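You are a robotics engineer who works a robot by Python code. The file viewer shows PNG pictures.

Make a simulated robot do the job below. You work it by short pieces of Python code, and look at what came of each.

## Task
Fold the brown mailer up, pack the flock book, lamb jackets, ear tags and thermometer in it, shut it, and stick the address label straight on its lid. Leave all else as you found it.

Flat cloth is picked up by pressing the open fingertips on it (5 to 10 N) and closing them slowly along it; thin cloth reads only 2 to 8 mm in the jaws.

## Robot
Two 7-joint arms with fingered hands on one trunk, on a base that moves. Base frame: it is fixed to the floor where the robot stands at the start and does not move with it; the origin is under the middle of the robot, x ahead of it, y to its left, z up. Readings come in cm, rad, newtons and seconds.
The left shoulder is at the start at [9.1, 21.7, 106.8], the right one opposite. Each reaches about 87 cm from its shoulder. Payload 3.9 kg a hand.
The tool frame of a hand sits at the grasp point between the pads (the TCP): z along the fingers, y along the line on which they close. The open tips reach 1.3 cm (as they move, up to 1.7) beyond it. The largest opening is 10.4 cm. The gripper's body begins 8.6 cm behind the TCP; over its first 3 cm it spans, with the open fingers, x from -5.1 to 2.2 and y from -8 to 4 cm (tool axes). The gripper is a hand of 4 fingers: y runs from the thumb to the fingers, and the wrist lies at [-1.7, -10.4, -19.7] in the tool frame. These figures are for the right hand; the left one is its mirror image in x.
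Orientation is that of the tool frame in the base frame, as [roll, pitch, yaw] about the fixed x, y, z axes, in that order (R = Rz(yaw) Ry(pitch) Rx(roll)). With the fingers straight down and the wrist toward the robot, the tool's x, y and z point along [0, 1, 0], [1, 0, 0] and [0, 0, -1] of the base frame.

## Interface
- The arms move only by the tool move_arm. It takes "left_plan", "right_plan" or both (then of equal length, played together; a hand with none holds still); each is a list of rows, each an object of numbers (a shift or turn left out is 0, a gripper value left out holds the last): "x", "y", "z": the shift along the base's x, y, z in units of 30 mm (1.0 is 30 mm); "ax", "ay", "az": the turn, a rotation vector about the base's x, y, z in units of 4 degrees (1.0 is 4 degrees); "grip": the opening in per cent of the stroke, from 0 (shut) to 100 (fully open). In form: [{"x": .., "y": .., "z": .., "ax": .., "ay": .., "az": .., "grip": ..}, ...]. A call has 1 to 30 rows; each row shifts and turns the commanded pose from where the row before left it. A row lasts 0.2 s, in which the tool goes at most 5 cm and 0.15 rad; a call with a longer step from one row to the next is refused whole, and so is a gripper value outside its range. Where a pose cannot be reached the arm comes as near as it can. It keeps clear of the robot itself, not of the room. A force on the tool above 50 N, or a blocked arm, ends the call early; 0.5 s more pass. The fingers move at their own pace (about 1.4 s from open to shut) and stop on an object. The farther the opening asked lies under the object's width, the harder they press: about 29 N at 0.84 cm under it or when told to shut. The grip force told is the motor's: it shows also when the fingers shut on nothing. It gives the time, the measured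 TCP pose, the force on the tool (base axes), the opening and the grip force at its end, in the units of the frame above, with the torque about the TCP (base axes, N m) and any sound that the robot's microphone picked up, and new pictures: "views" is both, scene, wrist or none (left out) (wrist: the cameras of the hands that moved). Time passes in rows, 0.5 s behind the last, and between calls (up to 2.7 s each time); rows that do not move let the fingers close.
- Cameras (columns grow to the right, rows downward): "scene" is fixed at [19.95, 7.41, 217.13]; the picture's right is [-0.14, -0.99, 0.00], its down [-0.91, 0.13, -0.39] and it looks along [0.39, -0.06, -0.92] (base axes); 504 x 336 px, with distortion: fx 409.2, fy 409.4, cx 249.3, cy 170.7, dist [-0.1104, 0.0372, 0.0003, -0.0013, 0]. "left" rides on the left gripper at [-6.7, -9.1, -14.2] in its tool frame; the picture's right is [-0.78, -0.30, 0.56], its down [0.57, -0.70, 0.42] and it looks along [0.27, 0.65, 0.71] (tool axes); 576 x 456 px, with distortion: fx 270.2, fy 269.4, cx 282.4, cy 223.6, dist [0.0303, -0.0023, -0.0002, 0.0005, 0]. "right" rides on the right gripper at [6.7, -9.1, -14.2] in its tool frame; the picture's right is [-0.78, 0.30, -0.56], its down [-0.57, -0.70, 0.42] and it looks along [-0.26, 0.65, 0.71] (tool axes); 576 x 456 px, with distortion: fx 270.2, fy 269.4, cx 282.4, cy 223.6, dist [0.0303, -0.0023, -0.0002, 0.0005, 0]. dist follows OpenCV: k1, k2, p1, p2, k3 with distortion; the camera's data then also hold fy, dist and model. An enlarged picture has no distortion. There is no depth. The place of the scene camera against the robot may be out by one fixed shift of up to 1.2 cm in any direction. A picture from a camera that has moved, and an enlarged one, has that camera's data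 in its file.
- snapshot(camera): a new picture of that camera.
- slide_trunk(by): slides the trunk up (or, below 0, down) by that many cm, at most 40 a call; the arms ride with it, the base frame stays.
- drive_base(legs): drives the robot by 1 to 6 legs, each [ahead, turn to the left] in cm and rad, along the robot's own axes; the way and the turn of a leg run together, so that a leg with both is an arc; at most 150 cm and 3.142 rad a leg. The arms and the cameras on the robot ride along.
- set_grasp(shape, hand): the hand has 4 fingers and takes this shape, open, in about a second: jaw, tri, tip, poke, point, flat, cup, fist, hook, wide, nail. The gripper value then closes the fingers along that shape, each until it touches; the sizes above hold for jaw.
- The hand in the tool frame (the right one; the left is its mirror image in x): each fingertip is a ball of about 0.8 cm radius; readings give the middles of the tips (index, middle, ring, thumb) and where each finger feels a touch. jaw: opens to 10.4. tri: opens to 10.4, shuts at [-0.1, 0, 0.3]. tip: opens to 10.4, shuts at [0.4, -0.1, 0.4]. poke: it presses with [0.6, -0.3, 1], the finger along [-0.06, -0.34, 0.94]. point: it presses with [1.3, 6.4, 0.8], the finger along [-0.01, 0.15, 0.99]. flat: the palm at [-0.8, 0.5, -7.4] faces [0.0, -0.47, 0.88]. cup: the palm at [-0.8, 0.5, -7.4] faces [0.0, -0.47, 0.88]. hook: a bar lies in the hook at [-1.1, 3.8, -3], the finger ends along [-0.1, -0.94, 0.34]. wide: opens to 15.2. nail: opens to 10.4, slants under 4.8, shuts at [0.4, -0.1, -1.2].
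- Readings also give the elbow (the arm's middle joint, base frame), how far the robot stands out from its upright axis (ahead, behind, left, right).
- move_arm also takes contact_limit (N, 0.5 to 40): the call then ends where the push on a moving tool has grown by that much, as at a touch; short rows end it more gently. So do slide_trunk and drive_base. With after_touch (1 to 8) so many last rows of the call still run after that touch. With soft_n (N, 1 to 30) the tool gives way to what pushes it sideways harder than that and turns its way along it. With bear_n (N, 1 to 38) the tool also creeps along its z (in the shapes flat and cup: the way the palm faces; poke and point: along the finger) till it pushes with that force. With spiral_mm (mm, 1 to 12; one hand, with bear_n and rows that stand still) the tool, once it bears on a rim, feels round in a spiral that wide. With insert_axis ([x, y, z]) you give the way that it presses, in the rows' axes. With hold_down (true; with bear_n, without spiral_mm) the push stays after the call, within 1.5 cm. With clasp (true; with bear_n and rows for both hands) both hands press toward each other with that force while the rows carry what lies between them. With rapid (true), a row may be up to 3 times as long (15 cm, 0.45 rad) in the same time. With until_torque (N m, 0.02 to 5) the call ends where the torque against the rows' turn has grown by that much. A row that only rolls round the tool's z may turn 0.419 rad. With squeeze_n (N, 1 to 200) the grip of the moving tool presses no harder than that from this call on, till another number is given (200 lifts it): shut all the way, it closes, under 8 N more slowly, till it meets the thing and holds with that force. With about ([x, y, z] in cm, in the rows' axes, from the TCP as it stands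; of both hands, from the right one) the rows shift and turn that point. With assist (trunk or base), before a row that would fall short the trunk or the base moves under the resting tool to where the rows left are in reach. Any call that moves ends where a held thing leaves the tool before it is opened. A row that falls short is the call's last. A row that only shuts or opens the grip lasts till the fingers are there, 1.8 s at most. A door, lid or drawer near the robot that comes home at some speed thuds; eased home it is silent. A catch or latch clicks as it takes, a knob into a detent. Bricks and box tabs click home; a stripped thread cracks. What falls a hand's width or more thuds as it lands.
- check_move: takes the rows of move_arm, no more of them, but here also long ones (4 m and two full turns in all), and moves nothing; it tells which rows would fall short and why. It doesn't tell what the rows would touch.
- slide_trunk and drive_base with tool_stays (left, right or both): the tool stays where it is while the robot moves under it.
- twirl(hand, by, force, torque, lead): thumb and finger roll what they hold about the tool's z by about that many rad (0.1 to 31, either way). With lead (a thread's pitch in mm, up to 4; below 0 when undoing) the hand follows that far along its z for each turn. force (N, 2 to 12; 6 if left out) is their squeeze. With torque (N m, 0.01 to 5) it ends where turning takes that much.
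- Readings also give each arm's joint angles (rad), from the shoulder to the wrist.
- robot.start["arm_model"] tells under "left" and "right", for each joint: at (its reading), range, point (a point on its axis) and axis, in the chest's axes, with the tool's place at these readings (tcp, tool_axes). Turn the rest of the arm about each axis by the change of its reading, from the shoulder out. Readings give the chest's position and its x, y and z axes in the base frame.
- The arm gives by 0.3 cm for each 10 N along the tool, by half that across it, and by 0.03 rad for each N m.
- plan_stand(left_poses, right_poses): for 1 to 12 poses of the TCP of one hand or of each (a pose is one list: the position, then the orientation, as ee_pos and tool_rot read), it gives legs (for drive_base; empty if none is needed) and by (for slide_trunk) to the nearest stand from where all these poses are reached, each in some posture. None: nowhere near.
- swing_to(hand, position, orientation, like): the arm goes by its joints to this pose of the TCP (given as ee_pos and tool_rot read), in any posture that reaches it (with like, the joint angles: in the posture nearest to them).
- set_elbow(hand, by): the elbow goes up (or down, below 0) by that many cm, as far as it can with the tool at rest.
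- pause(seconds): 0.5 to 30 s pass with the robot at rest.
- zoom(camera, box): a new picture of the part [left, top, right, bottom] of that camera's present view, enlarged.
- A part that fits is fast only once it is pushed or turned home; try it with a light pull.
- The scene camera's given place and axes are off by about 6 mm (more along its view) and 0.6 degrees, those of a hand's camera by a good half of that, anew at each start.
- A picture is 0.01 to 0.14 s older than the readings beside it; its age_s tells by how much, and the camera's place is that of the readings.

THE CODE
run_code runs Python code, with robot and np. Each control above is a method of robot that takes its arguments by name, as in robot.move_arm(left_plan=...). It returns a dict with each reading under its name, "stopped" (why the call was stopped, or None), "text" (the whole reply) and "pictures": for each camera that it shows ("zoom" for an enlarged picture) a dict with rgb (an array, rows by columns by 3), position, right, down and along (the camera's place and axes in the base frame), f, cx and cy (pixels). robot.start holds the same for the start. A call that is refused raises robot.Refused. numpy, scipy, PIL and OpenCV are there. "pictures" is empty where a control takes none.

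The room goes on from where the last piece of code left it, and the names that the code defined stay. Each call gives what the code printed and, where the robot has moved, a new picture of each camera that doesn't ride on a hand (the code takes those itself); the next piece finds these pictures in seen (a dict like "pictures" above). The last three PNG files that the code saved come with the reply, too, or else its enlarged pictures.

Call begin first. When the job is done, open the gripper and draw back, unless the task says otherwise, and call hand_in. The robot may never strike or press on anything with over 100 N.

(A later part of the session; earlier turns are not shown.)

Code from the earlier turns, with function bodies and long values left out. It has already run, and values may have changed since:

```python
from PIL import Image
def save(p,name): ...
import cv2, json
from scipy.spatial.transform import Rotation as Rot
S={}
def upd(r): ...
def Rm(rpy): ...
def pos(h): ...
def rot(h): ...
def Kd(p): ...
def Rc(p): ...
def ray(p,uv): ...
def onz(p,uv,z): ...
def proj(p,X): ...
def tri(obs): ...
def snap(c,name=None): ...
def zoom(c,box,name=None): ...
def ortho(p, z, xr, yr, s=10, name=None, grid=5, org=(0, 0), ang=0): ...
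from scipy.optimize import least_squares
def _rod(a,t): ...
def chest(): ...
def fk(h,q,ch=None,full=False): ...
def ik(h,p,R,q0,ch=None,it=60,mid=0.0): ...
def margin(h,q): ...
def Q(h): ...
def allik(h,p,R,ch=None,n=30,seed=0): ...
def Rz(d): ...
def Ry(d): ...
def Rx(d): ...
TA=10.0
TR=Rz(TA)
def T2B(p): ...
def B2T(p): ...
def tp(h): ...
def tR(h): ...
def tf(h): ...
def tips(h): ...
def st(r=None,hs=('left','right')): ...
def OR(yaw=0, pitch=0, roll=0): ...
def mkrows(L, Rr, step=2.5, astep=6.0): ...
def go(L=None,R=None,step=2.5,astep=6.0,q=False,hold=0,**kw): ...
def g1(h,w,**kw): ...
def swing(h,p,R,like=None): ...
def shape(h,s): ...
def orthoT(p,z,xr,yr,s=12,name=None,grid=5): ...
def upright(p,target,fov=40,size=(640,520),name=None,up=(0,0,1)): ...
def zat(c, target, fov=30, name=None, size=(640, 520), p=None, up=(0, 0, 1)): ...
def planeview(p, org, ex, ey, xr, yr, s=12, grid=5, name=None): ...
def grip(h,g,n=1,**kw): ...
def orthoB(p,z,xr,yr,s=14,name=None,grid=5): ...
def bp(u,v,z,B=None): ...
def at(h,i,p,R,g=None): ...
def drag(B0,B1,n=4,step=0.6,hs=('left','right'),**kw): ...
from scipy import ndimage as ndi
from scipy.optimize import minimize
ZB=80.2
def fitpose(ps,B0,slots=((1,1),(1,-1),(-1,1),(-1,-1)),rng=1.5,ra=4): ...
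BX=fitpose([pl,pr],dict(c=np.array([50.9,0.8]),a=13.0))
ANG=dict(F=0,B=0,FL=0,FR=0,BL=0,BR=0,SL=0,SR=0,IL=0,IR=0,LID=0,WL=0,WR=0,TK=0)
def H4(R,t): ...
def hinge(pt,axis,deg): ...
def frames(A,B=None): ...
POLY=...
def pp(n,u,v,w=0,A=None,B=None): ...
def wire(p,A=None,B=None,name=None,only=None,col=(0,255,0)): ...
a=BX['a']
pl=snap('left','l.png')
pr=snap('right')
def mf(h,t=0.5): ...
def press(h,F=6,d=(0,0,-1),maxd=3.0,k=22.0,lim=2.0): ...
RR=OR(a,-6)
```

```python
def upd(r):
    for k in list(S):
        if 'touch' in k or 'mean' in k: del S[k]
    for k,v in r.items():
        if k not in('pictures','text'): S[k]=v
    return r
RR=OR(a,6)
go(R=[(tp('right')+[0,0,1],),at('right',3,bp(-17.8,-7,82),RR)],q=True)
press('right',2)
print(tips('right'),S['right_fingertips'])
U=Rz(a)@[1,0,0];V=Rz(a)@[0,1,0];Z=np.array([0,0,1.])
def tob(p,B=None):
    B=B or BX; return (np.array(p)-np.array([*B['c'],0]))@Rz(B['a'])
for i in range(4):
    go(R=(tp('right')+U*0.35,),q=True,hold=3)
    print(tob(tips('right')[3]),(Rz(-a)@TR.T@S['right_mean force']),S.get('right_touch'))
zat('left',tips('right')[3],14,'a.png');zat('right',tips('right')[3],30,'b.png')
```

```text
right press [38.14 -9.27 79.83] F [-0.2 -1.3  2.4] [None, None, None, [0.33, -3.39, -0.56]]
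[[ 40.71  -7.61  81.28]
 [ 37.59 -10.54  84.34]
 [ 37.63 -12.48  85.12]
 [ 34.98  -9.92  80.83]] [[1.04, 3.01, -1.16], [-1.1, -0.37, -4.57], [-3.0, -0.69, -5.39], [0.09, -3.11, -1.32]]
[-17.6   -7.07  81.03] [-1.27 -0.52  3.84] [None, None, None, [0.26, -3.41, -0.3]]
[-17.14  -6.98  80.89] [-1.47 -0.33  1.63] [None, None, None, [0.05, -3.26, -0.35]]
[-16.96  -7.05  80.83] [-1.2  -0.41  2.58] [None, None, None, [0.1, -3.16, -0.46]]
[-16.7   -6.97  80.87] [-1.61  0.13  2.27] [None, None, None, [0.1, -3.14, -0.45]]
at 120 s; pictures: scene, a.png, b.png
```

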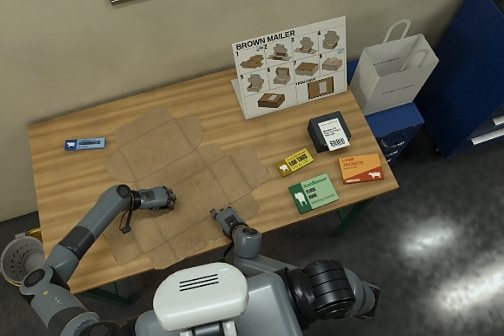

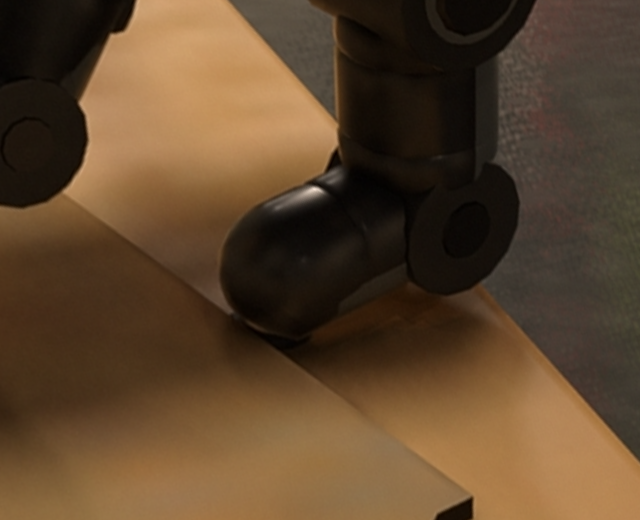

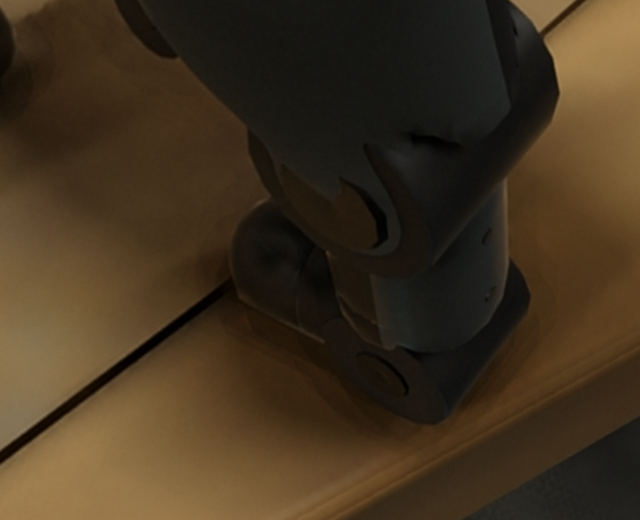

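```python
def bf(h): return (Rz(-BX['a'])@TR.T@S[h+'_mean force']).round(1)
for i in range(2):
    go(R=(tp('right')+U*0.25,),q=True,hold=3)
    print(tob(tips('right')[3]),bf('right'),bf('left'),S.get('right_touch'))
zat('left',tips('right')[3],14,'a.png')
go(R=(tp('right')+U*0.1+Z*1.2,),q=True,hold=3,step=0.3)
print(tob(tips('right')[3]),bf('right'),bf('left'),S.get('right_touch'))
zat('left',tips('right')[3],24,'b.png')
```

```text
[-16.31  -6.93  80.96] [-1.5  0.   2.9] [-0.2  0.1  0.5] [None, None, None, [0.07, -3.2, -0.49]]
[-16.02  -6.91  80.88] [-1.7 -0.1  2.8] [-0.2  0.3  0.4] [None, None, None, [0.1, -3.15, -0.52]]
[-15.8   -7.03  81.87] [ 0.3 -0.2  0.2] [-0.3 -0.3  0.9] None
at 124 s; pictures: scene, a.png, b.png
```

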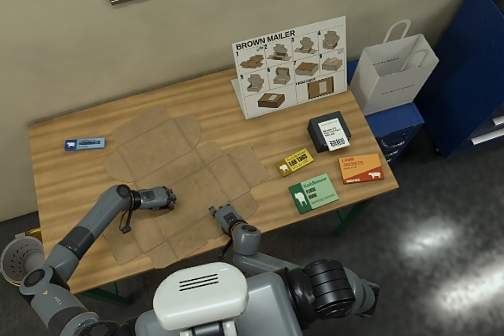

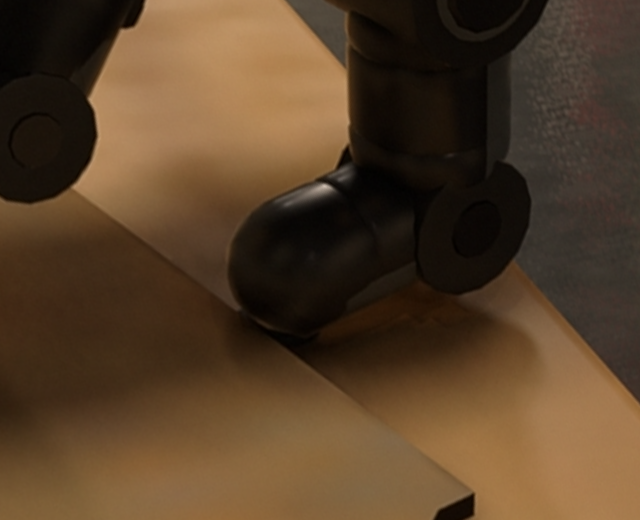

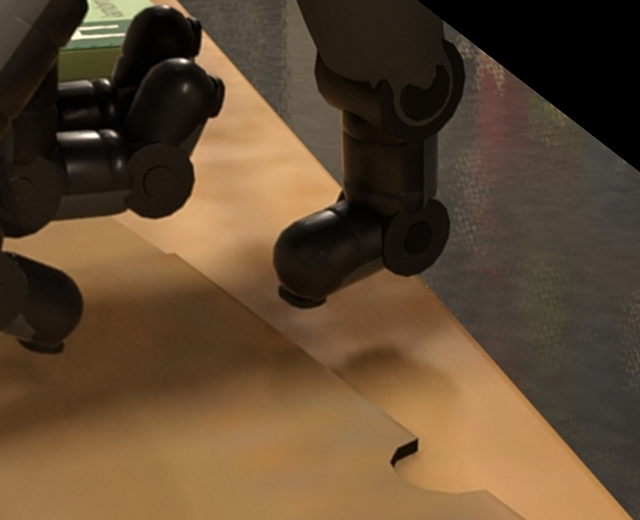

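```python
def hold(h,F=10,n=6):
    r=upd(robot.move_arm(**{h+'_plan':[{'x':0.0}]*n},bear_n=F,hold_down=True)); st(r,(h,)); return r
hold('left',12)
go(R=at('right',3,bp(-17.6,-7,82),RR),q=True)
pr=snap('right');pl=snap('left')
BX=fitpose([pl],BX,slots=((1,-1),(-1,-1),(-1,1)))
wire(pr,name='r.png');wire(pl,name='l.png')
print(mf('left'))
```

```text
| left_mean force: [-1.58, 2.6, 9.48]
  | right_mean force: [0.09, -0.04, 0.03]
L p [51.58  7.26 81.3 ] rpy [  0. -15. -87.] F [-2.4  2.7 10.6] open 0.0 gF 28.8 qm 0.77(j5)
fit [52.56  0.72 15.57] score 0.27
[-1.53  3.06 11.4 ]
at 127 s; pictures: scene, r.png, l.png
```

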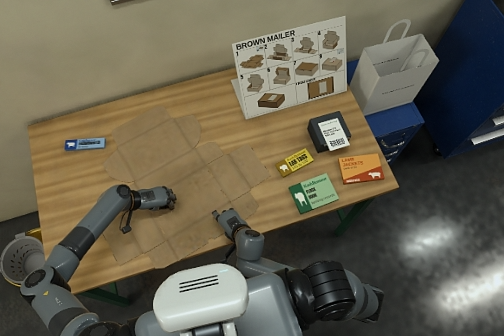

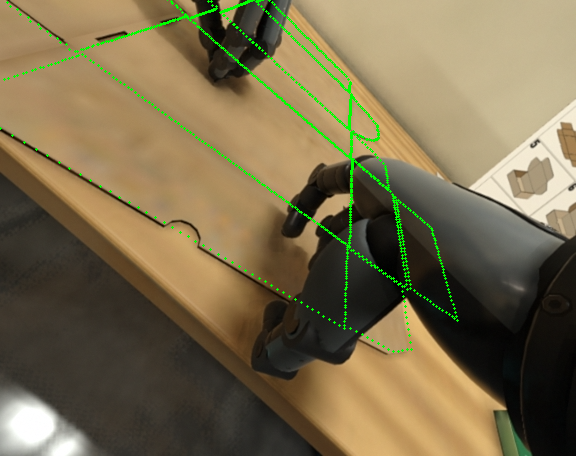

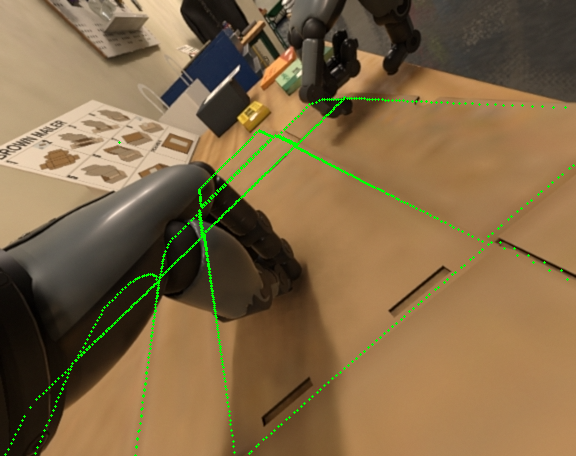

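```python
BX=dict(c=np.array([52.3,0.7]),a=15.7);a=BX['a'];U=Rz(a)@[1,0,0];V=Rz(a)@[0,1,0]
RR=OR(a,5)
go(R=at('right',3,bp(-17.8,-5,81.6),RR),q=True)
press('right',2.5)
p0=tp('right')
for i in range(6):
    go(R=(p0+U*0.3*(i+1),),q=True,hold=3)
    print(tob(tips('right')[3]),bf('right'),bf('left'),S.get('right_touch'))
    if bf('right')[0]<-4.5:break
zat('left',tips('right')[3],14,'a.png')
go(R=(tp('right')+U*0.1+Z*1.2,),q=True,hold=3,step=0.3)
print(tob(tips('right')[3]),bf('right'),bf('left'),S.get('right_touch'))
zat('left',tips('right')[3],24,'b.png')
```

```text
right press [39.79 -8.12 79.77] F [-0.2 -0.   2.4] [None, None, None, [0.22, -3.24, -0.37]]
[-17.67  -5.05  80.88] [-1.   0.5  2.1] [-0.1  3.6 11.4] [None, None, None, [0.01, -3.07, -0.43]]
[-17.25  -5.14  80.92] [-7.3 -1.1  5.8] [ 1.7  2.7 10.5] [None, None, None, [0.01, -2.91, -0.49]]
[-16.92  -5.05  81.9 ] [-0.2 -0.1  0.1] [ 1.1  1.8 12.6] None
at 134 s; pictures: scene, a.png, b.png
```

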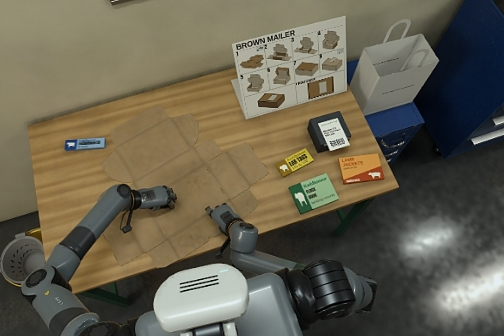

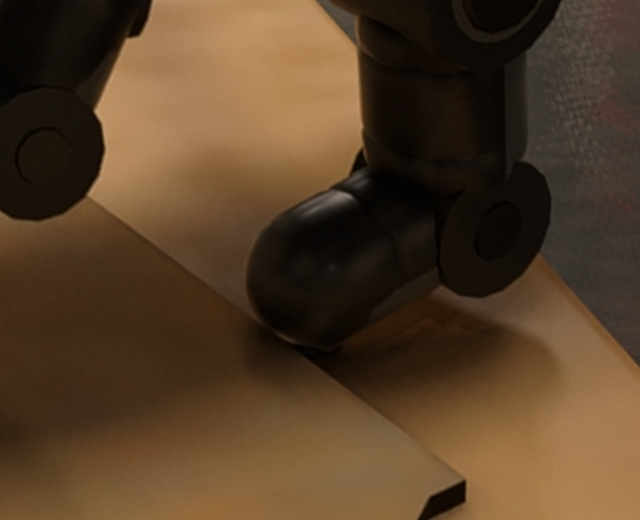

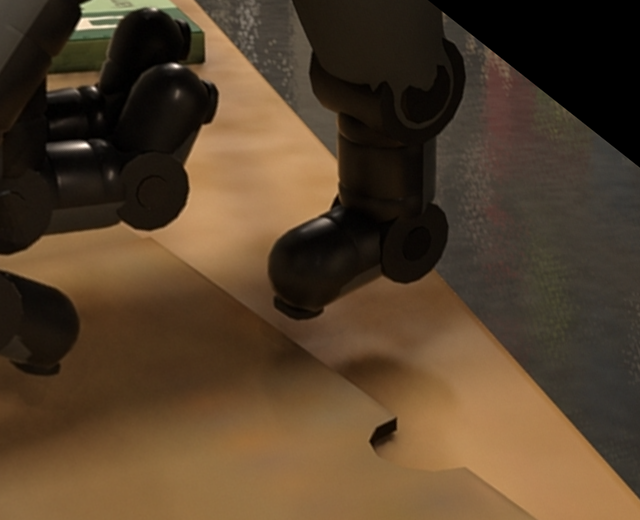

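```python
go(L=[(tp('left')+[0,0,5],None,50),([48,24,96],OR(-70),100)],R=[(tp('right')+[0,0,5],),([50,-17,96],OR(70))],q=True)
shape('right','jaw')
pl=snap('left');pr=snap('right')
BX=fitpose([pl,pr],dict(c=np.array([52.8,0.7]),a=17.5));print(BX)
orthoT(pl,80.2,(25,70),(-33,38),13,'a.png')
```

```text
fit [52.51  0.79 15.62] score 0.34
fit [52.37  1.32 15.88] score 0.35
{'c': array([52.44,  1.06]), 'a': np.float64(15.750421195304192)}
at 139 s; pictures: scene, a.png
```

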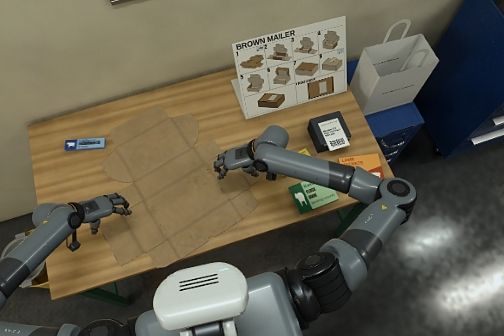

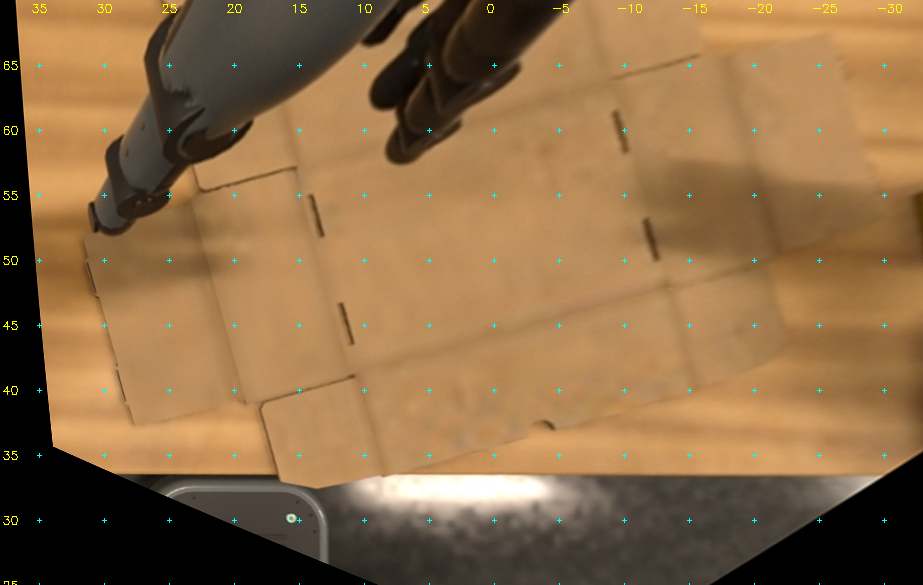

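```python
a=BX['a'];U=Rz(a)@[1,0,0];V=Rz(a)@[0,1,0]
shape('left','nail');shape('right','nail')
upd(robot.move_arm(left_plan=[{'grip':44.}],right_plan=[{'grip':44.}]));upd(robot.pause(seconds=0.5))
RL=OR(a-15,-5);RR=OR(a+15,-5)
go(L=at('left',0,bp(10,21.6,88),RL),R=at('right',0,bp(10,-21.6,88),RR))
go(L=at('left',0,bp(10,21.6,81.7),RL),R=at('right',0,bp(10,-21.6,81.7),RR),q=True)
go(L=at('left',0,bp(10,21.6,81.1),RL),R=at('right',0,bp(10,-21.6,81.1),RR),hold=8,bear_n=2.5)
print(tob(tips('left')),tob(tips('right')))
zat('left',tips('left')[0],40,'a.png');zat('right',tips('right')[0],40,'b.png')
```

```text
L p [53.11 25.49 87.29] rpy [0. 5. 1.] F [ 0.1  0.3 -0.2] open 4.63 gF 0.0 qm 0.62(j4)
R p [ 65.91 -19.45  87.02] rpy [ 0.  5. 31.] F [-0.7  0.2 -0.7] open 4.51 gF 0.0 qm 1.16(j2)
  | left_mean force: [0.34, 0.11, 1.59]
  | left_touch: [[-1.33, 2.61, -0.39], -, -, -]
  | right_mean force: [0.33, 0.08, 1.73]
  | right_touch: [[1.4, 2.56, -0.42], -, -, -]
L p [53.24 25.59 79.95] rpy [0. 5. 1.] F [-0.3 -0.5  2.8] open 4.61 gF 0.2 qm 0.86(j4)
R p [ 65.84 -19.4   79.94] rpy [-0.  5. 31.] F [ 0.7 -0.1  3.2] open 4.5 gF 0.1 qm 1.00(j2)
[[10.1  21.66 80.79]
 [ 7.68 24.46 84.47]
 [ 8.   26.32 85.35]
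 [ 4.44 24.06 81.55]] [[  9.99 -21.6   80.9 ]
 [  7.64 -24.34  84.52]
 [  7.89 -26.23  85.36]
 [  4.51 -24.03  81.48]]
at 149 s; pictures: scene, a.png, b.png
```

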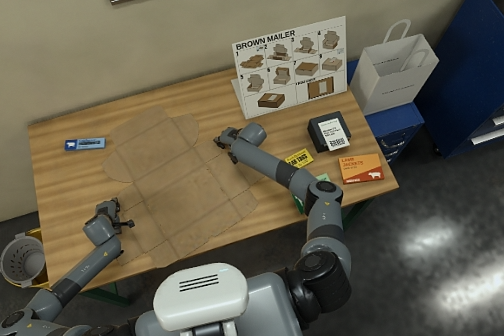

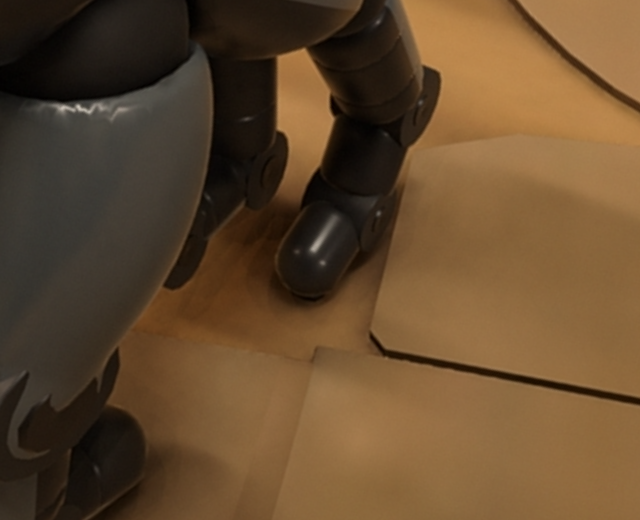

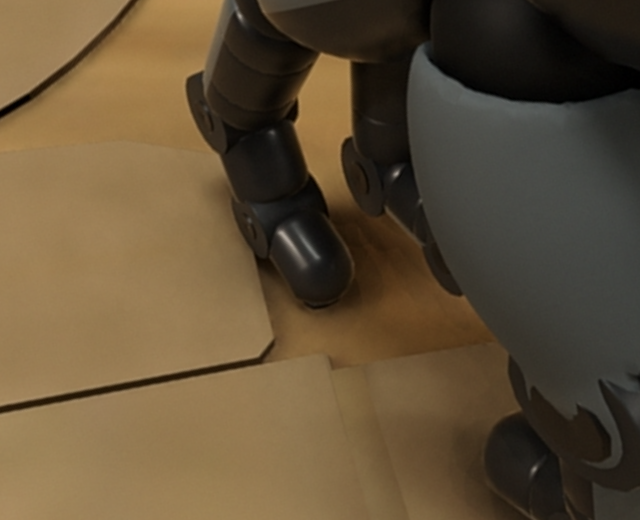

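```python
go(L=(tp('left')-U*1.0-V*0.6,),R=(tp('right')-U*1.0+V*0.6,),step=0.3,bear_n=2.5)
B1=dict(c=np.array([45.0,5.0]),a=0.0)
drag(BX,B1,step=0.6,bear_n=2.5)
print(tips('left')[0],tips('right')[0])
zat('left',tips('left')[0],40,'a.png');zat('right',tips('right')[0],40,'b.png')
```

```text
| left_touch: [[-1.38, 2.55, -0.37], -, -, -]
  | right_touch: [[1.35, 2.53, -0.4], -, -, -]
L p [52.48 24.76 79.91] rpy [0. 5. 1.] F [1.1 0.8 2.5] open 4.74 gF 0.2 qm 0.83(j4)
R p [ 64.65 -19.17  80.01] rpy [-0.  5. 31.] F [ 1.4 -0.   2.5] open 4.56 gF 0.1 qm 1.03(j2)
  | left_touch: [[-1.3, 2.57, -0.4], -, -, -]
  | right_touch: [[1.33, 2.94, -0.6], -, -, -]
L p [51.62 27.83 79.81] rpy [ -0.   5. -15.] F [ 1.2 -1.2  3.7] open 4.6 gF 0.1 qm 0.84(j4)
R p [ 51.29 -17.78  79.84] rpy [-0.  5. 15.] F [-0.1  0.2  0.7] open 4.59 gF 0.1 qm 0.82(j4)
[54.36 25.97 80.73] [ 53.94 -16.09  80.76]
at 156 s; pictures: scene, a.png, b.png
```

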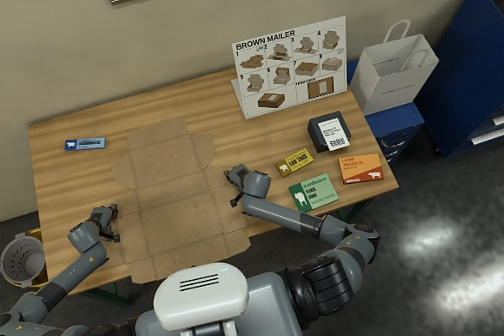

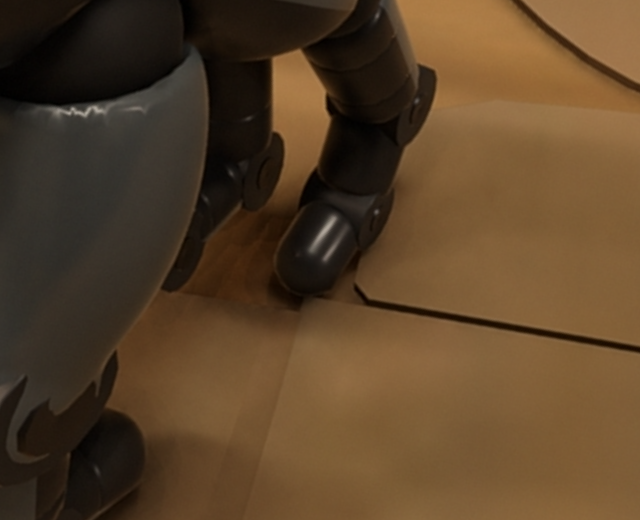

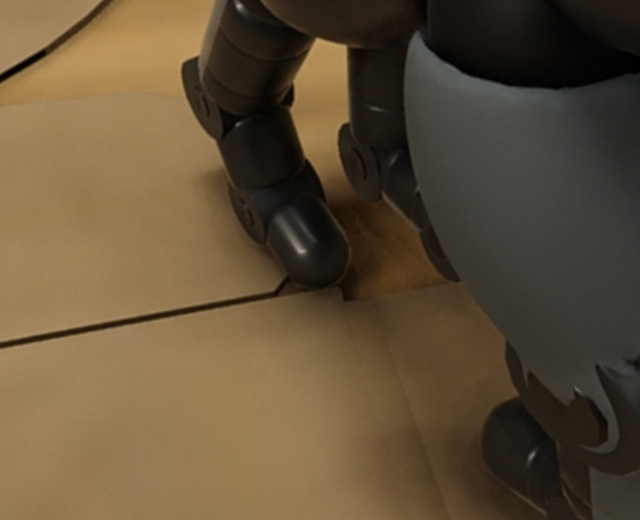

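```python
go(L=[(tp('left')+[0.5,0.3,0.5],),(tp('left')+[0,0,8],),([50,28,96],OR(-70))],R=[(tp('right')+[0.5,-0.3,0.5],),(tp('right')+[0,0,8],),([50,-16,96],OR(70))],q=True)
r=upd(robot.drive_base(legs=[[-7,0]]));print(S['robot x, y, heading'])
pl=snap('left');pr=snap('right')
BX=fitpose([pl,pr],B1);print(BX)
orthoT(pl,80.2,(22,70),(-33,38),13,'a.png')
st()
```

```text
[9.5, 9.29, 0.171]
fit [45.46  4.65 -0.52] score 0.34
fit [45.1  5.1 -0. ] score 0.34
{'c': array([45.28,  4.87]), 'a': np.float64(-0.261333997686691)}
L p [42.61 28.02 96.19] rpy [  1.  -0. -70.] F [-0.1 -0.4 -0.2] open 4.66 gF 0.1 qm 0.61(j4)
R p [ 42.65 -16.04  96.23] rpy [-0. -0. 70.] F [-0.4 -0.3 -0.6] open 4.51 gF 0.0 qm 0.50(j4)
at 161 s; pictures: scene, a.png
```

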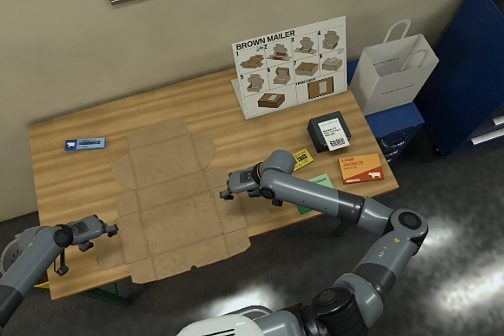

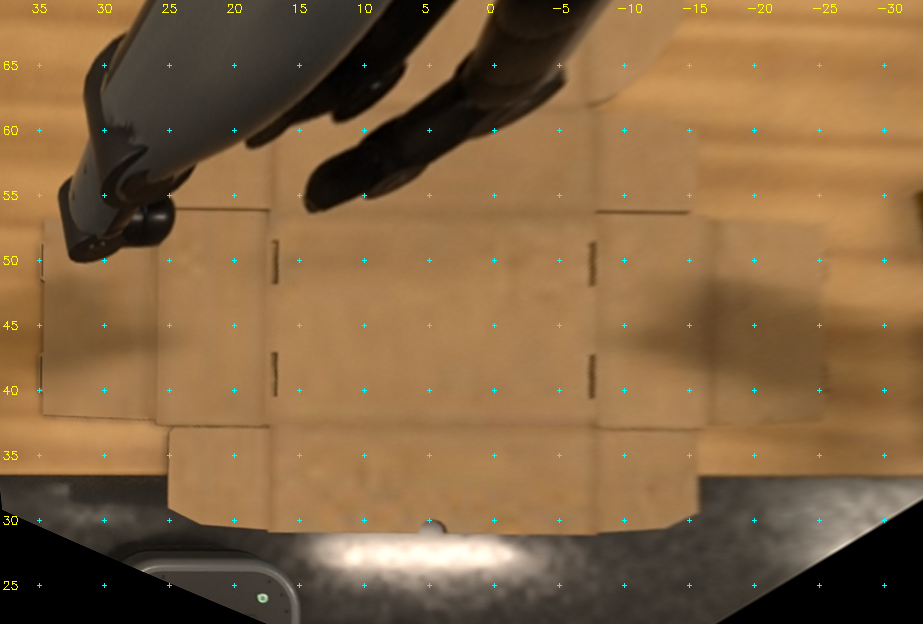

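```python
BX=dict(c=np.array([45.3,4.85]),a=-0.2)
def setB(B):
    global BX,a,U,V
    BX=B;a=B['a'];U=Rz(a)@[1,0,0];V=Rz(a)@[0,1,0]
setB(BX)
shape('left','jaw');grip('left',30)
go(L=(bp(2,7.5,86),OR(-85,0)),R=(bp(-12,-10,92),OR(10,10)),q=True)
go(L=(bp(2,7.5,81.8),),q=True);hold('left',10,10)
RR=OR(10,30)
w=[at('right',3,bp(-18.5,-4,85),RR),at('right',3,bp(-18.5,-4,78.8),RR),at('right',3,bp(-15.3,-4,78.8),RR)]
rows=mkrows(None,w);print(robot.check_move(right_plan=rows['right'])['text'])
go(R=w[:2]);print(tob(tips('right')))
zat('left',tips('right')[3]+[3,0,2],40,'a.png');snap('right','r.png')
```

```text
| left_mean force: [-1.73, 0.47, 9.03]
  | left_touch: [[-1.26, 2.44, 1.33], -, -, [-0.38, -3.0, 1.31]]
  | right_mean force: [0.04, -0.03, -0.06]
L p [47.34 12.45 81.56] rpy [  0.  -0. -85.] F [-2.7  0.7 11.3] open 3.13 gF 0.0 qm 0.94(j5)
every row is in reach
right fingertips at the last pose, as now bent (base frame): [[51.1, 19.9, 81.7], [47.5, 16.4, 83.0], [47.4, 14.3, 83.5], [46.4, 17.1, 78.8]]
  | left_touch: [[-1.33, 2.38, 1.31], -, -, [-0.31, -2.75, 1.41]]
R p [30.07  1.47 79.07] rpy [ -0. -30.  10.] F [ 0.1 -0.2 -0.1] open 4.51 gF 0.0 qm 0.79(j2)
[[-13.41  -2.08  81.47]
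 [-17.61  -4.95  82.82]
 [-17.94  -6.94  83.35]
 [-18.45  -3.98  78.64]]
at 172 s; pictures: scene, a.png, r.png
```

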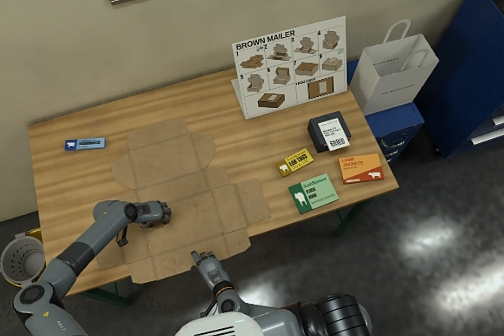

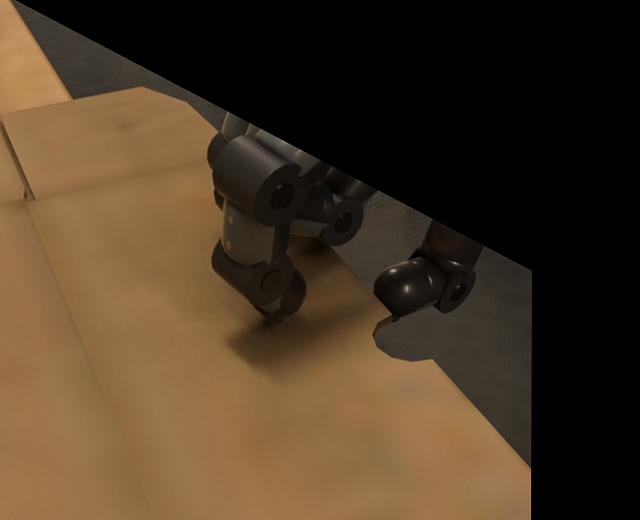

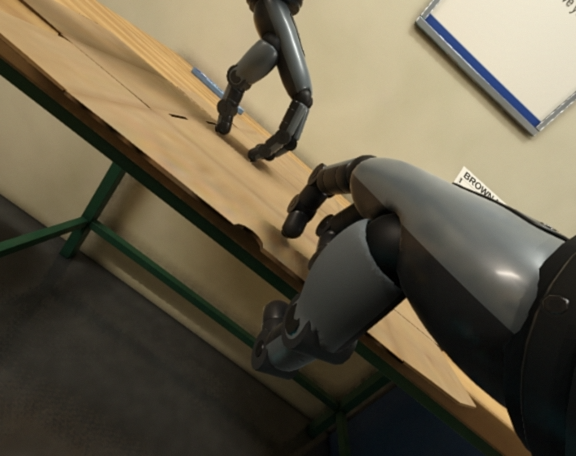

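```python
def arcF(th,r=7.1,off=0.9,v=-4):
    t=np.radians(th); return bp(-8.1-r*np.cos(t)-off*np.sin(t),v,80.1+r*np.sin(t)-off*np.cos(t))
TH=np.array(S['right_fingertips'][3])
go(R=at('right',TH,bp(-15.2,-4,78.8),RR),step=1,q=True)
for th in(10,25,45,70,90):
    go(R=at('right',TH,arcF(th),OR(10*(1-th/90),30*(1-th/100))),step=0.8,q=True,hold=4)
    print(th,tob(tips('right')[3]),bf('right'),bf('left'),S.get('right_touch'))
    if th==45: snap('left','a.png')
pl=snap('left','l.png');pr=snap('right','r.png')
```

```text
STOPPED: stopped in row 3 (left hand): the held thing left the tool; the commanded pose is now the measured one
  | left_touch: [[-1.26, 2.34, 1.25], [0.89, 2.18, 1.25], -, [-0.44, -2.54, 1.23]]
  | right_touch: [-, -, -, [0.04, -2.83, -1.91]]
  | stopped in row 3 (left hand): the held thing left the tool; the commanded pose is now the measured one
R p [33.45  1.45 79.93] rpy [  0. -29.  10.] F [-0.6  0.  -1.6] open 4.53 gF 0.1 qm 0.76(j2)
Traceback (most recent call last):
  File "code32", line 8, in <module>
    print(th,tob(tips('right')[3]),bf('right'),bf('left'),S.get('right_touch'))
                                   ~~^^^^^^^^^
  File "code24", line 2, in bf
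    def bf(h): return (Rz(-BX['a'])@TR.T@S[h+'_mean force']).round(1)
                                         ~^^^^^^^^^^^^^^^^^
KeyError: 'right_mean force'
at 175 s; pictures: scene
```

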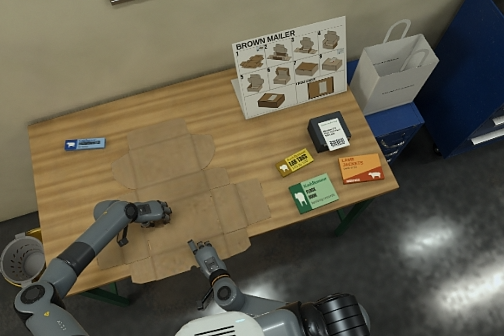

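```python
print(mf('left'));st()
def bf(h):
    return (Rz(-BX['a'])@TR.T@np.array(S.get(h+'_mean force',S[h+'_contact_force']))).round(1)
if bf('left')[2]<6: hold('left',10,8)
for th in(10,25,45,70,90):
    r=go(R=at('right',TH,arcF(th),OR(10*(1-th/90),30*(1-th/100))),step=0.8,q=True,hold=4)
    print(th,tob(tips('right')[3]),bf('right'),bf('left'),S.get('right_touch'))
    if r['stopped']:break
    if th==45: snap('left','a.png')
pl=snap('left','l.png');pr=snap('right','r.png')
```

```text
[-0.43 -1.09 10.25]
L p [47.49 12.09 81.62] rpy [  0.  -0. -85.] F [ 0.1 -1.4 11. ] open 3.0 gF 0.1 qm 0.94(j5)
R p [33.42  1.43 79.92] rpy [  0. -29.  10.] F [-0.1 -0.5 -1.8] open 4.54 gF 0.2 qm 0.76(j2)
10 [-15.65  -3.99  80.26] [ 0.3  0.9 -2.3] [-0.4 -2.8  9.3] [None, None, None, [-0.08, -2.78, -1.88]]
25 [-15.1   -3.98  82.19] [-1.8 -0.7 -3.3] [ 0.2 -1.9 11.4] [None, None, None, [-0.03, -2.65, -1.78]]
45 [-13.93  -4.14  84.45] [-3.3 -1.1 -3.7] [ 1.6 -0.6 11.6] [None, None, None, [-0.05, -2.61, -1.67]]
70 [-11.58  -3.82  86.43] [-3.5 -2.2 -2.7] [3.6 0.1 9.7] [None, None, None, [0.06, -2.5, -1.45]]
90 [-9.06 -4.08 87.2 ] [-1.6 -1.2 -0.9] [ 1.  -0.1  7.4] [None, None, None, [0.17, -2.45, -1.45]]
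at 184 s; pictures: scene, a.png, l.png, r.png
```

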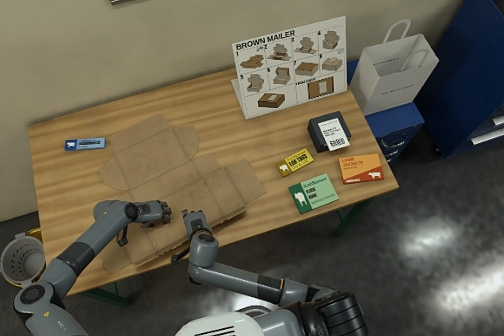

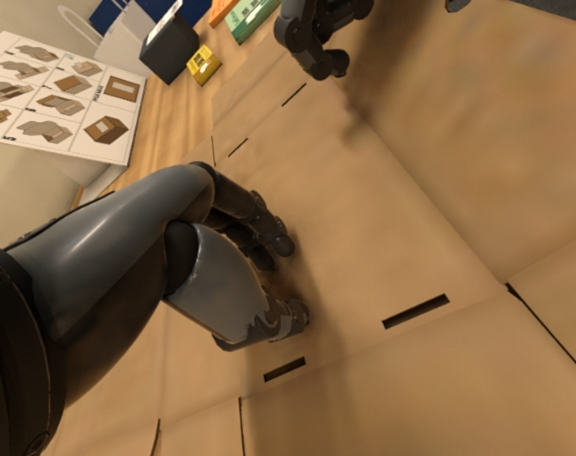

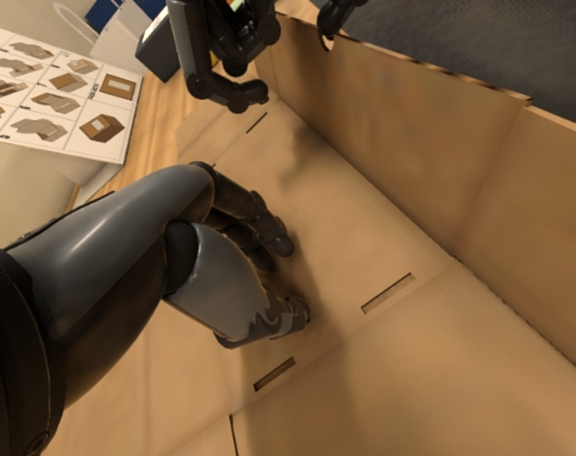

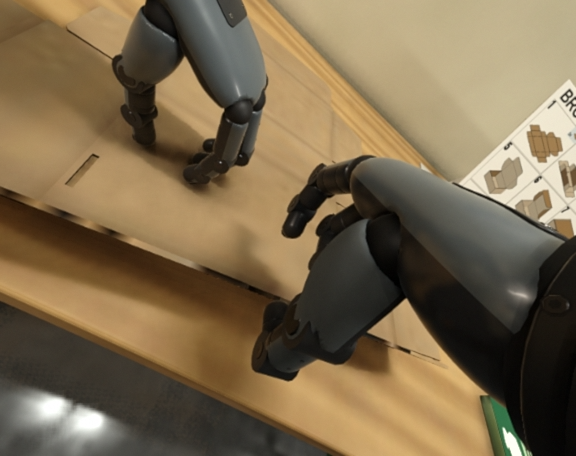

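```python
setB(fitpose([pl],dict(c=np.array([47.5,4.0]),a=15),slots=((1,1),(1,-1),(-1,1),(-1,-1)),rng=3,ra=8))
def solveang(obs,keys,A=None,B=None,pose=False):
    # obs: (pic,panel,(u,v),pixel)
    A=dict(A or ANG);B=dict(B or BX)
    def un(x):
        A2=dict(A);A2.update(zip(keys,x[:len(keys)]));B2=dict(B)
        if pose: B2['c']=np.array(x[-3:-1]);B2['a']=x[-1]
        return A2,B2
    def f(x):
        A2,B2=un(x);M=frames(A2,B2)
        return np.concatenate([(proj(p,T2B((M[n]@[uv[0],uv[1],0,1])[:3]))[0]-px) for p,n,uv,px in obs])
    s=least_squares(f,[A[k] for k in keys]+([*B['c'],B['a']] if pose else []));A2,B2=un(s.x)
    print({k:round(float(A2[k]),1) for k in keys},B2 if pose else '','res',s.fun.round(0));return A2,B2
ANG['F']=70
solveang([(pl,'F',(-16.45,12.4),(528,99))],['F'])
go(R=(tp('right')-U*3.5,),step=0.6,q=True,hold=3);print(bf('right'),S.get('right_touch'))
go(R=[(tp('right')+Z*3,),(bp(-12,-16,96),OR(60))],q=True)
pl=snap('left','l.png');pr=snap('right','r.png')
```

```text
fit [48.5   4.22 10.35] score 0.31
{'F': 64.3}  res [-1. -3.]
[-0.2 -0.   0. ] None
at 189 s; pictures: scene, l.png, r.png
```

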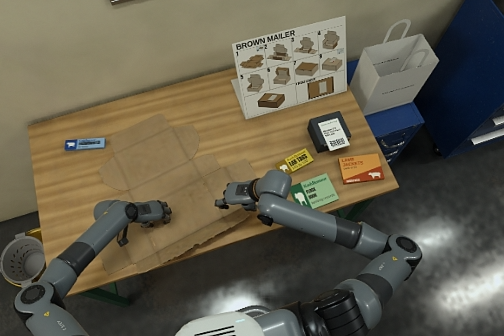

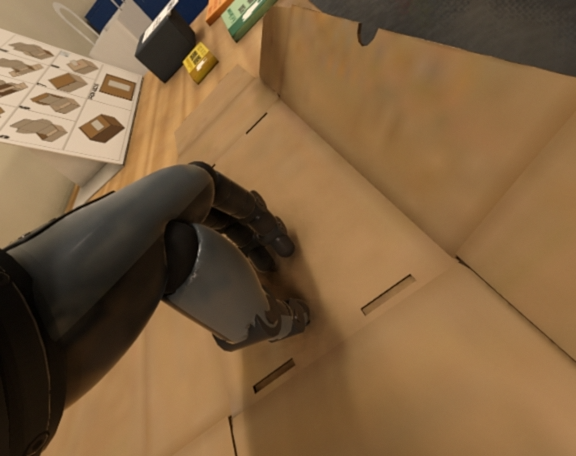

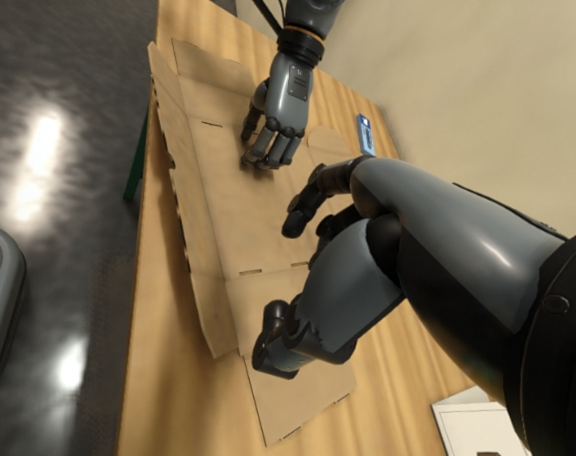

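```python
setB(fitpose([pl],BX))
A,_=solveang([(pl,'F',(-15.5,0),(364,46)),(pr,'FR',(-14.8,-20.2),(215,359)),(pr,'FL',(-14.8,20.2),(151,42))],['F'])
ANG.update(A);wire(pr,name='r.png')
```

```text
fit [48.53  4.33 10.34] score 0.29
{'F': 44.0}  res [ 1. -5.  0.  2.  2.  1.]
at 189 s; pictures: r.png
```

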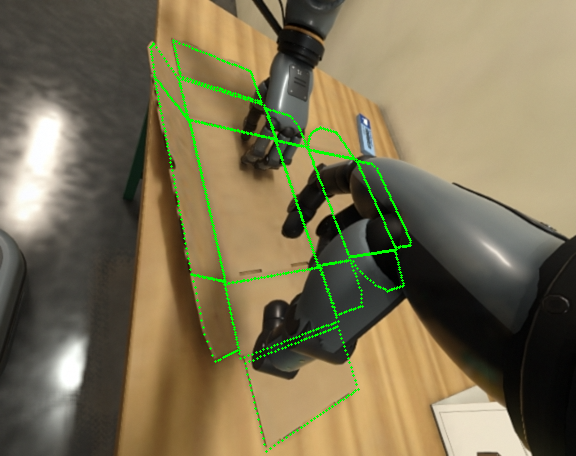

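```python
go(L=[(tp('left')+Z*3,None,100),(bp(1.5,0,85),OR(-85+a))],q=True)
shape('right','point')
go(L=(bp(1.5,0,81.8),),q=True);hold('left',18,12)
IP=np.array(S['right_fingertips'][0]);print(IP)
RR=OR(a+25,42)
w=[at('right',IP,bp(-18,-3,92),RR),at('right',IP,arcF(30,6.6,0.9,-3),RR)]
rows=mkrows(None,w);print(robot.check_move(right_plan=rows['right'])['text'])
```

```text
| left_mean force: [-3.67, 2.74, 15.3]
  | left_touch: [-, [0.97, 6.21, 1.18], -, [0.03, -6.13, 0.82]]
  | right_mean force: [0.19, 0.16, -0.02]
L p [50.    4.54 81.33] rpy [  0.  -2. -75.] F [-4.4  5.7 17.6] open 10.16 gF 0.0 qm 1.04(j2)
[1.27 6.3  0.1 ]
every row is in reach
right fingertips at the last pose, as now bent (base frame): [[51.5, 16.0, 82.6], [47.0, 7.9, 82.1], [47.9, 6.2, 82.3], [48.2, 13.3, 82.3]]
at 196 s; pictures: scene
```

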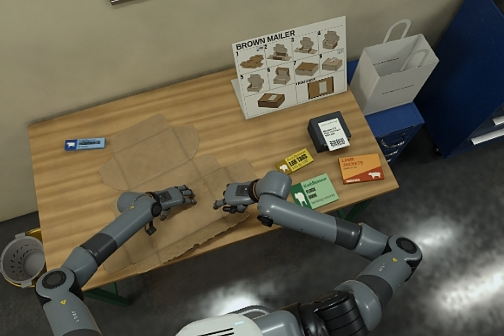

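```python
RR=OR(a+25,38)
go(R=[at('right',IP,bp(-19,-2,92),RR),at('right',IP,bp(-18,-2,84),RR),at('right',IP,arcF(40,6.8,0.9,-2),RR)],q=True)
pl=snap('left');B=fitpose([pl],BX)
for th in(50,60,70,80,90,100,112):
    r=go(R=at('right',IP,arcF(th,6.8,0.9,-2),OR(a+25,38-(th-40)*0.1)),step=0.6,q=True,hold=4)
    t=np.radians(th);f=bf('right')
    print(th,tob(tips('right')[0]),f,'N=%.1f'%(-f[0]*np.sin(t)-f[2]*np.cos(t)),bf('left'),S.get('right_touch'))
    if r['stopped']:break
pl=snap('left','l.png');pr=snap('right','r.png');B=fitpose([pl],BX)
```

```text
fit [48.59  4.35 10.35] score 0.13
50 [-13.38  -2.    84.98] [-0.6  0.2 -1.2] N=1.2 [-2.4  4.7 18.8] [[0.92, 7.08, -0.27], None, None, None]
60 [-12.23  -2.15  85.38] [-2.1  0.4 -0.9] N=2.3 [-2.6  4.4 18.6] [[0.87, 7.03, -0.26], None, None, None]
70 [-11.41  -1.91  86.31] [-2.6 -0.3 -2.6] N=3.3 [-2.7  4.8 18.9] [[0.99, 6.94, 0.64], None, None, None]
80 [-10.16  -2.11  86.67] [-3.5 -0.2 -2.4] N=3.9 [-1.9  4.4 19. ] [[0.9, 7.08, 0.44], None, None, None]
90 [-9.13 -1.93 87.23] [-2.9 -0.1 -1.3] N=2.9 [-1.5  3.9 18.3] [[0.89, 6.97, 0.51], None, None, None]
100 [-7.89 -1.85 87.07] [-3.3  0.3 -0.4] N=3.2 [-1.4  4.  18.3] [[0.85, 6.99, 0.6], None, None, None]
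112 [-6.55 -1.96 86.93] [-3.3  0.5  0.2] N=3.1 [-1.4  2.9 17.8] [[0.84, 6.96, 0.48], None, None, None]
fit [46.81  6.27 16.71] score 0.13
at 216 s; pictures: scene, l.png, r.png
```

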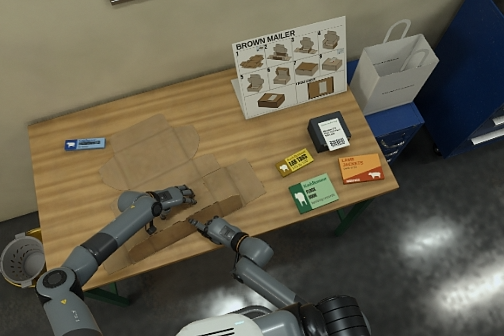

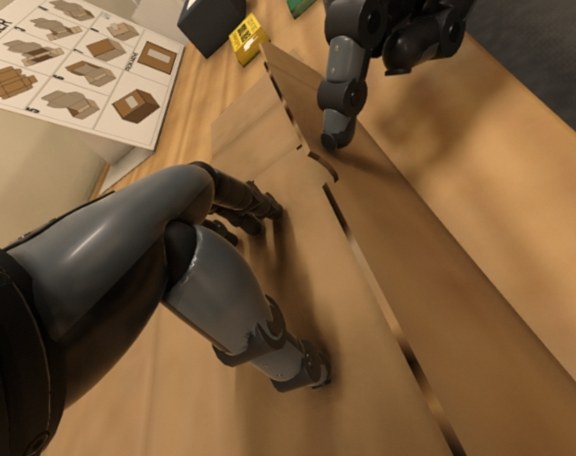

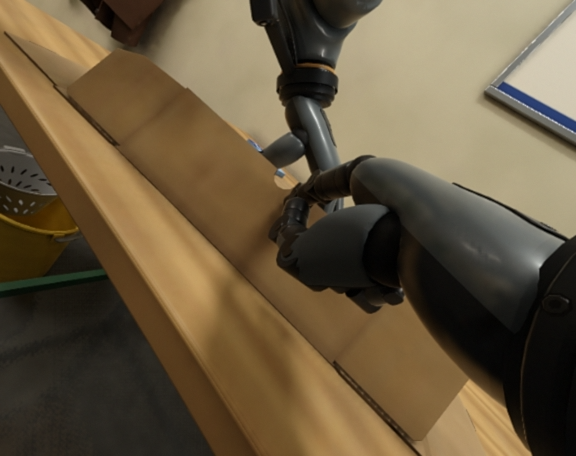

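```python
A=dict(ANG);A['F']=112
solveang([(pr,'F',(-16.45,12.4),(187,88)),(pl,'F',(-16.45,-1.0),(310,152)),(pl,'F',(-16.45,1.0),(334,182))],['F'],A)
for th in(105,98,91,84,77,70):
    r=go(R=at('right',IP,arcF(th,6.8,0.9,-2),OR(a+25,38-(th-40)*0.1)),step=0.6,q=True,hold=5)
    t=np.radians(th);f=bf('right')
    print(th,tob(tips('right')[0]),f,'N=%.1f'%(-f[0]*np.sin(t)-f[2]*np.cos(t)),S.get('right_touch'))
go(R=[at('right',IP,bp(-17,-4,92),RR),(bp(-10,-20,97),OR(70))],q=True)
pr=snap('right','r.png');pl=snap('left','l.png')
```

```text
{'F': 112.7}  res [ 3.  2.  1. -3. -8. -4.]
105 [-7.38 -2.2  86.78] [-1.6  0.3  1. ] N=1.8 [[0.94, 6.9, 0.57], None, None, None]
98 [-8.15 -2.09 87.08] [-1.4 -0.2  0. ] N=1.4 [[0.88, 7.07, 0.61], None, None, None]
91 [-8.68 -2.03 86.96] [-0.7 -0.2  0.1] N=0.7 [[0.92, 7.11, 0.41], None, None, None]
84 [-9.94 -1.95 86.81] [-0.1 -0.3 -0.2] N=0.1 None
77 [-10.55  -2.13  86.56] [ 0.1 -0.1 -0.1] N=-0.1 None
70 [-11.25  -1.94  86.12] [-0.  0.  0.] N=0.0 None
at 234 s; pictures: scene, r.png, l.png
```

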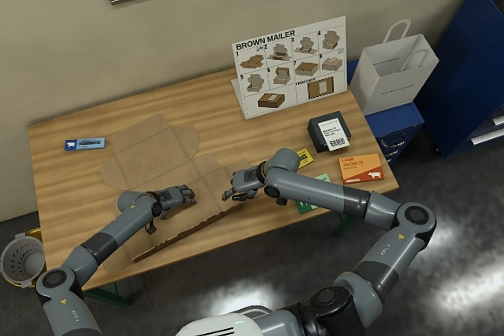

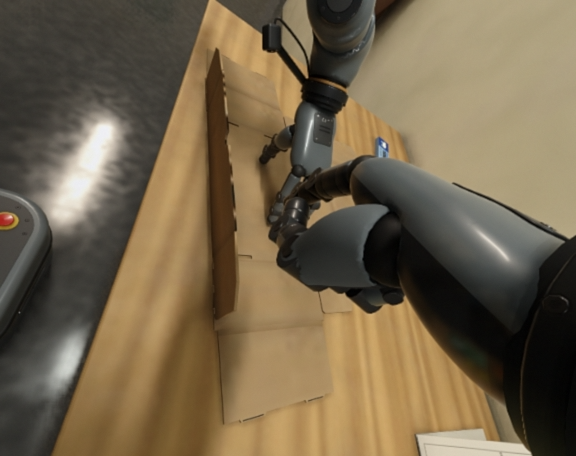

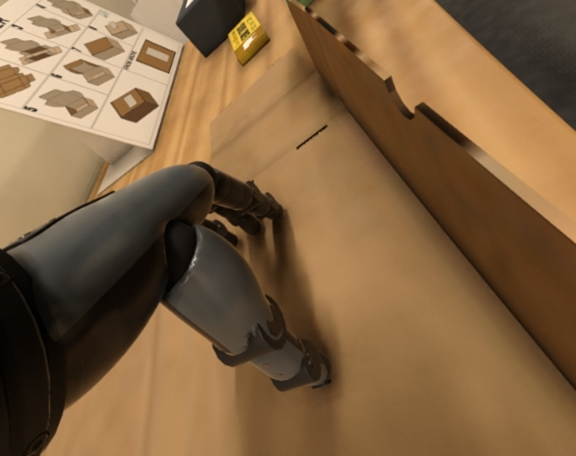

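```python
A=dict(ANG);A['F']=85
A,_=solveang([(pl,'F',(-16.45,-1.0),(390,79)),(pl,'F',(-16.45,1.0),(418,105)),(pr,'FL',(-14.8,20.2),(217,49)),(pr,'FR',(-14.8,-20.2),(232,311))],['F'],A)
ANG.update(A);wire(pr,name='r.png');wire(pl,name='l.png')
```

```text
{'F': 86.9}  res [-1. -2. -1. -4.  3.  1.  6.  2.]
at 234 s; pictures: r.png, l.png
```

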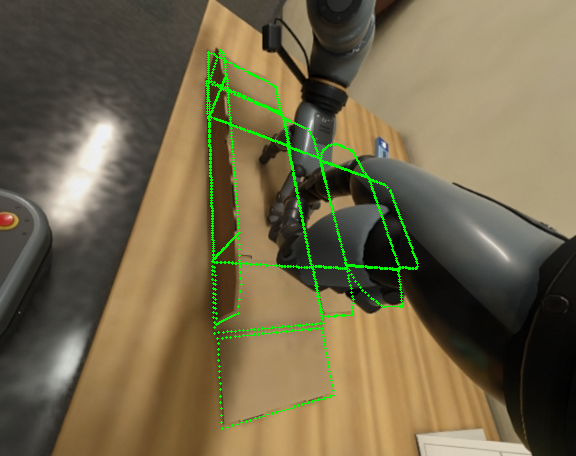

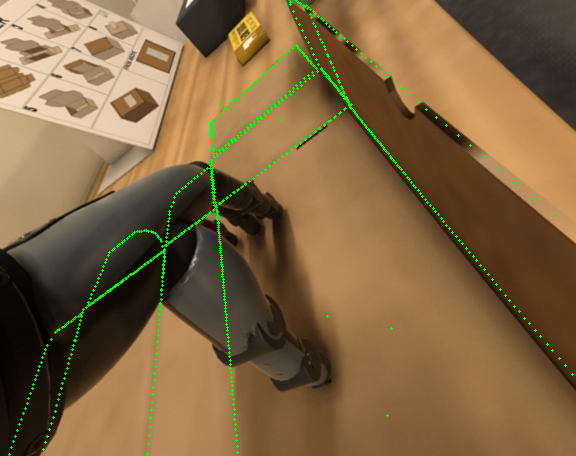

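```python
go(L=[(tp('left')+Z*4,),(bp(0,24,96),OR(-70))],q=True)
shape('right','jaw')
go(R=(bp(-8.3,-3.5,94),OR(a),45),q=True)
pl=snap('left');setB(fitpose([pl],BX))
setB(dict(c=BX['c']+[-0.15,0.2],a=BX['a']+0.15))
go(R=(bp(-8.4,-3.5,86.0),OR(a),45),step=1.5,q=True)
r=grip('right',0,squeeze_n=14);r=upd(robot.pause(seconds=0.5));st(r)
zat('left',tp('right'),45,'a.png')
```

```text
fit [48.55  4.24 10.34] score 0.36
  | left_mean force: [0.05, 0.45, -0.23]
  | right_mean force: [-0.25, 0.14, 0.07]
  | right_touch: [[0.78, -0.23, 0.33], [-1.15, -0.23, 0.39], [-3.0, -0.24, 0.21], [-0.03, -0.58, 0.16]]
L p [44.04 28.06 95.01] rpy [ -1.   2. -70.] F [-0.2 -0.3 -0.8] open 9.34 gF 0.1 qm 0.67(j4)
R p [40.93 -0.55 85.98] rpy [-0.  0. 11.] F [0.3 0.7 0.6] open 0.0 gF 14.2 qm 0.70(j4)
at 252 s; pictures: scene, a.png
```

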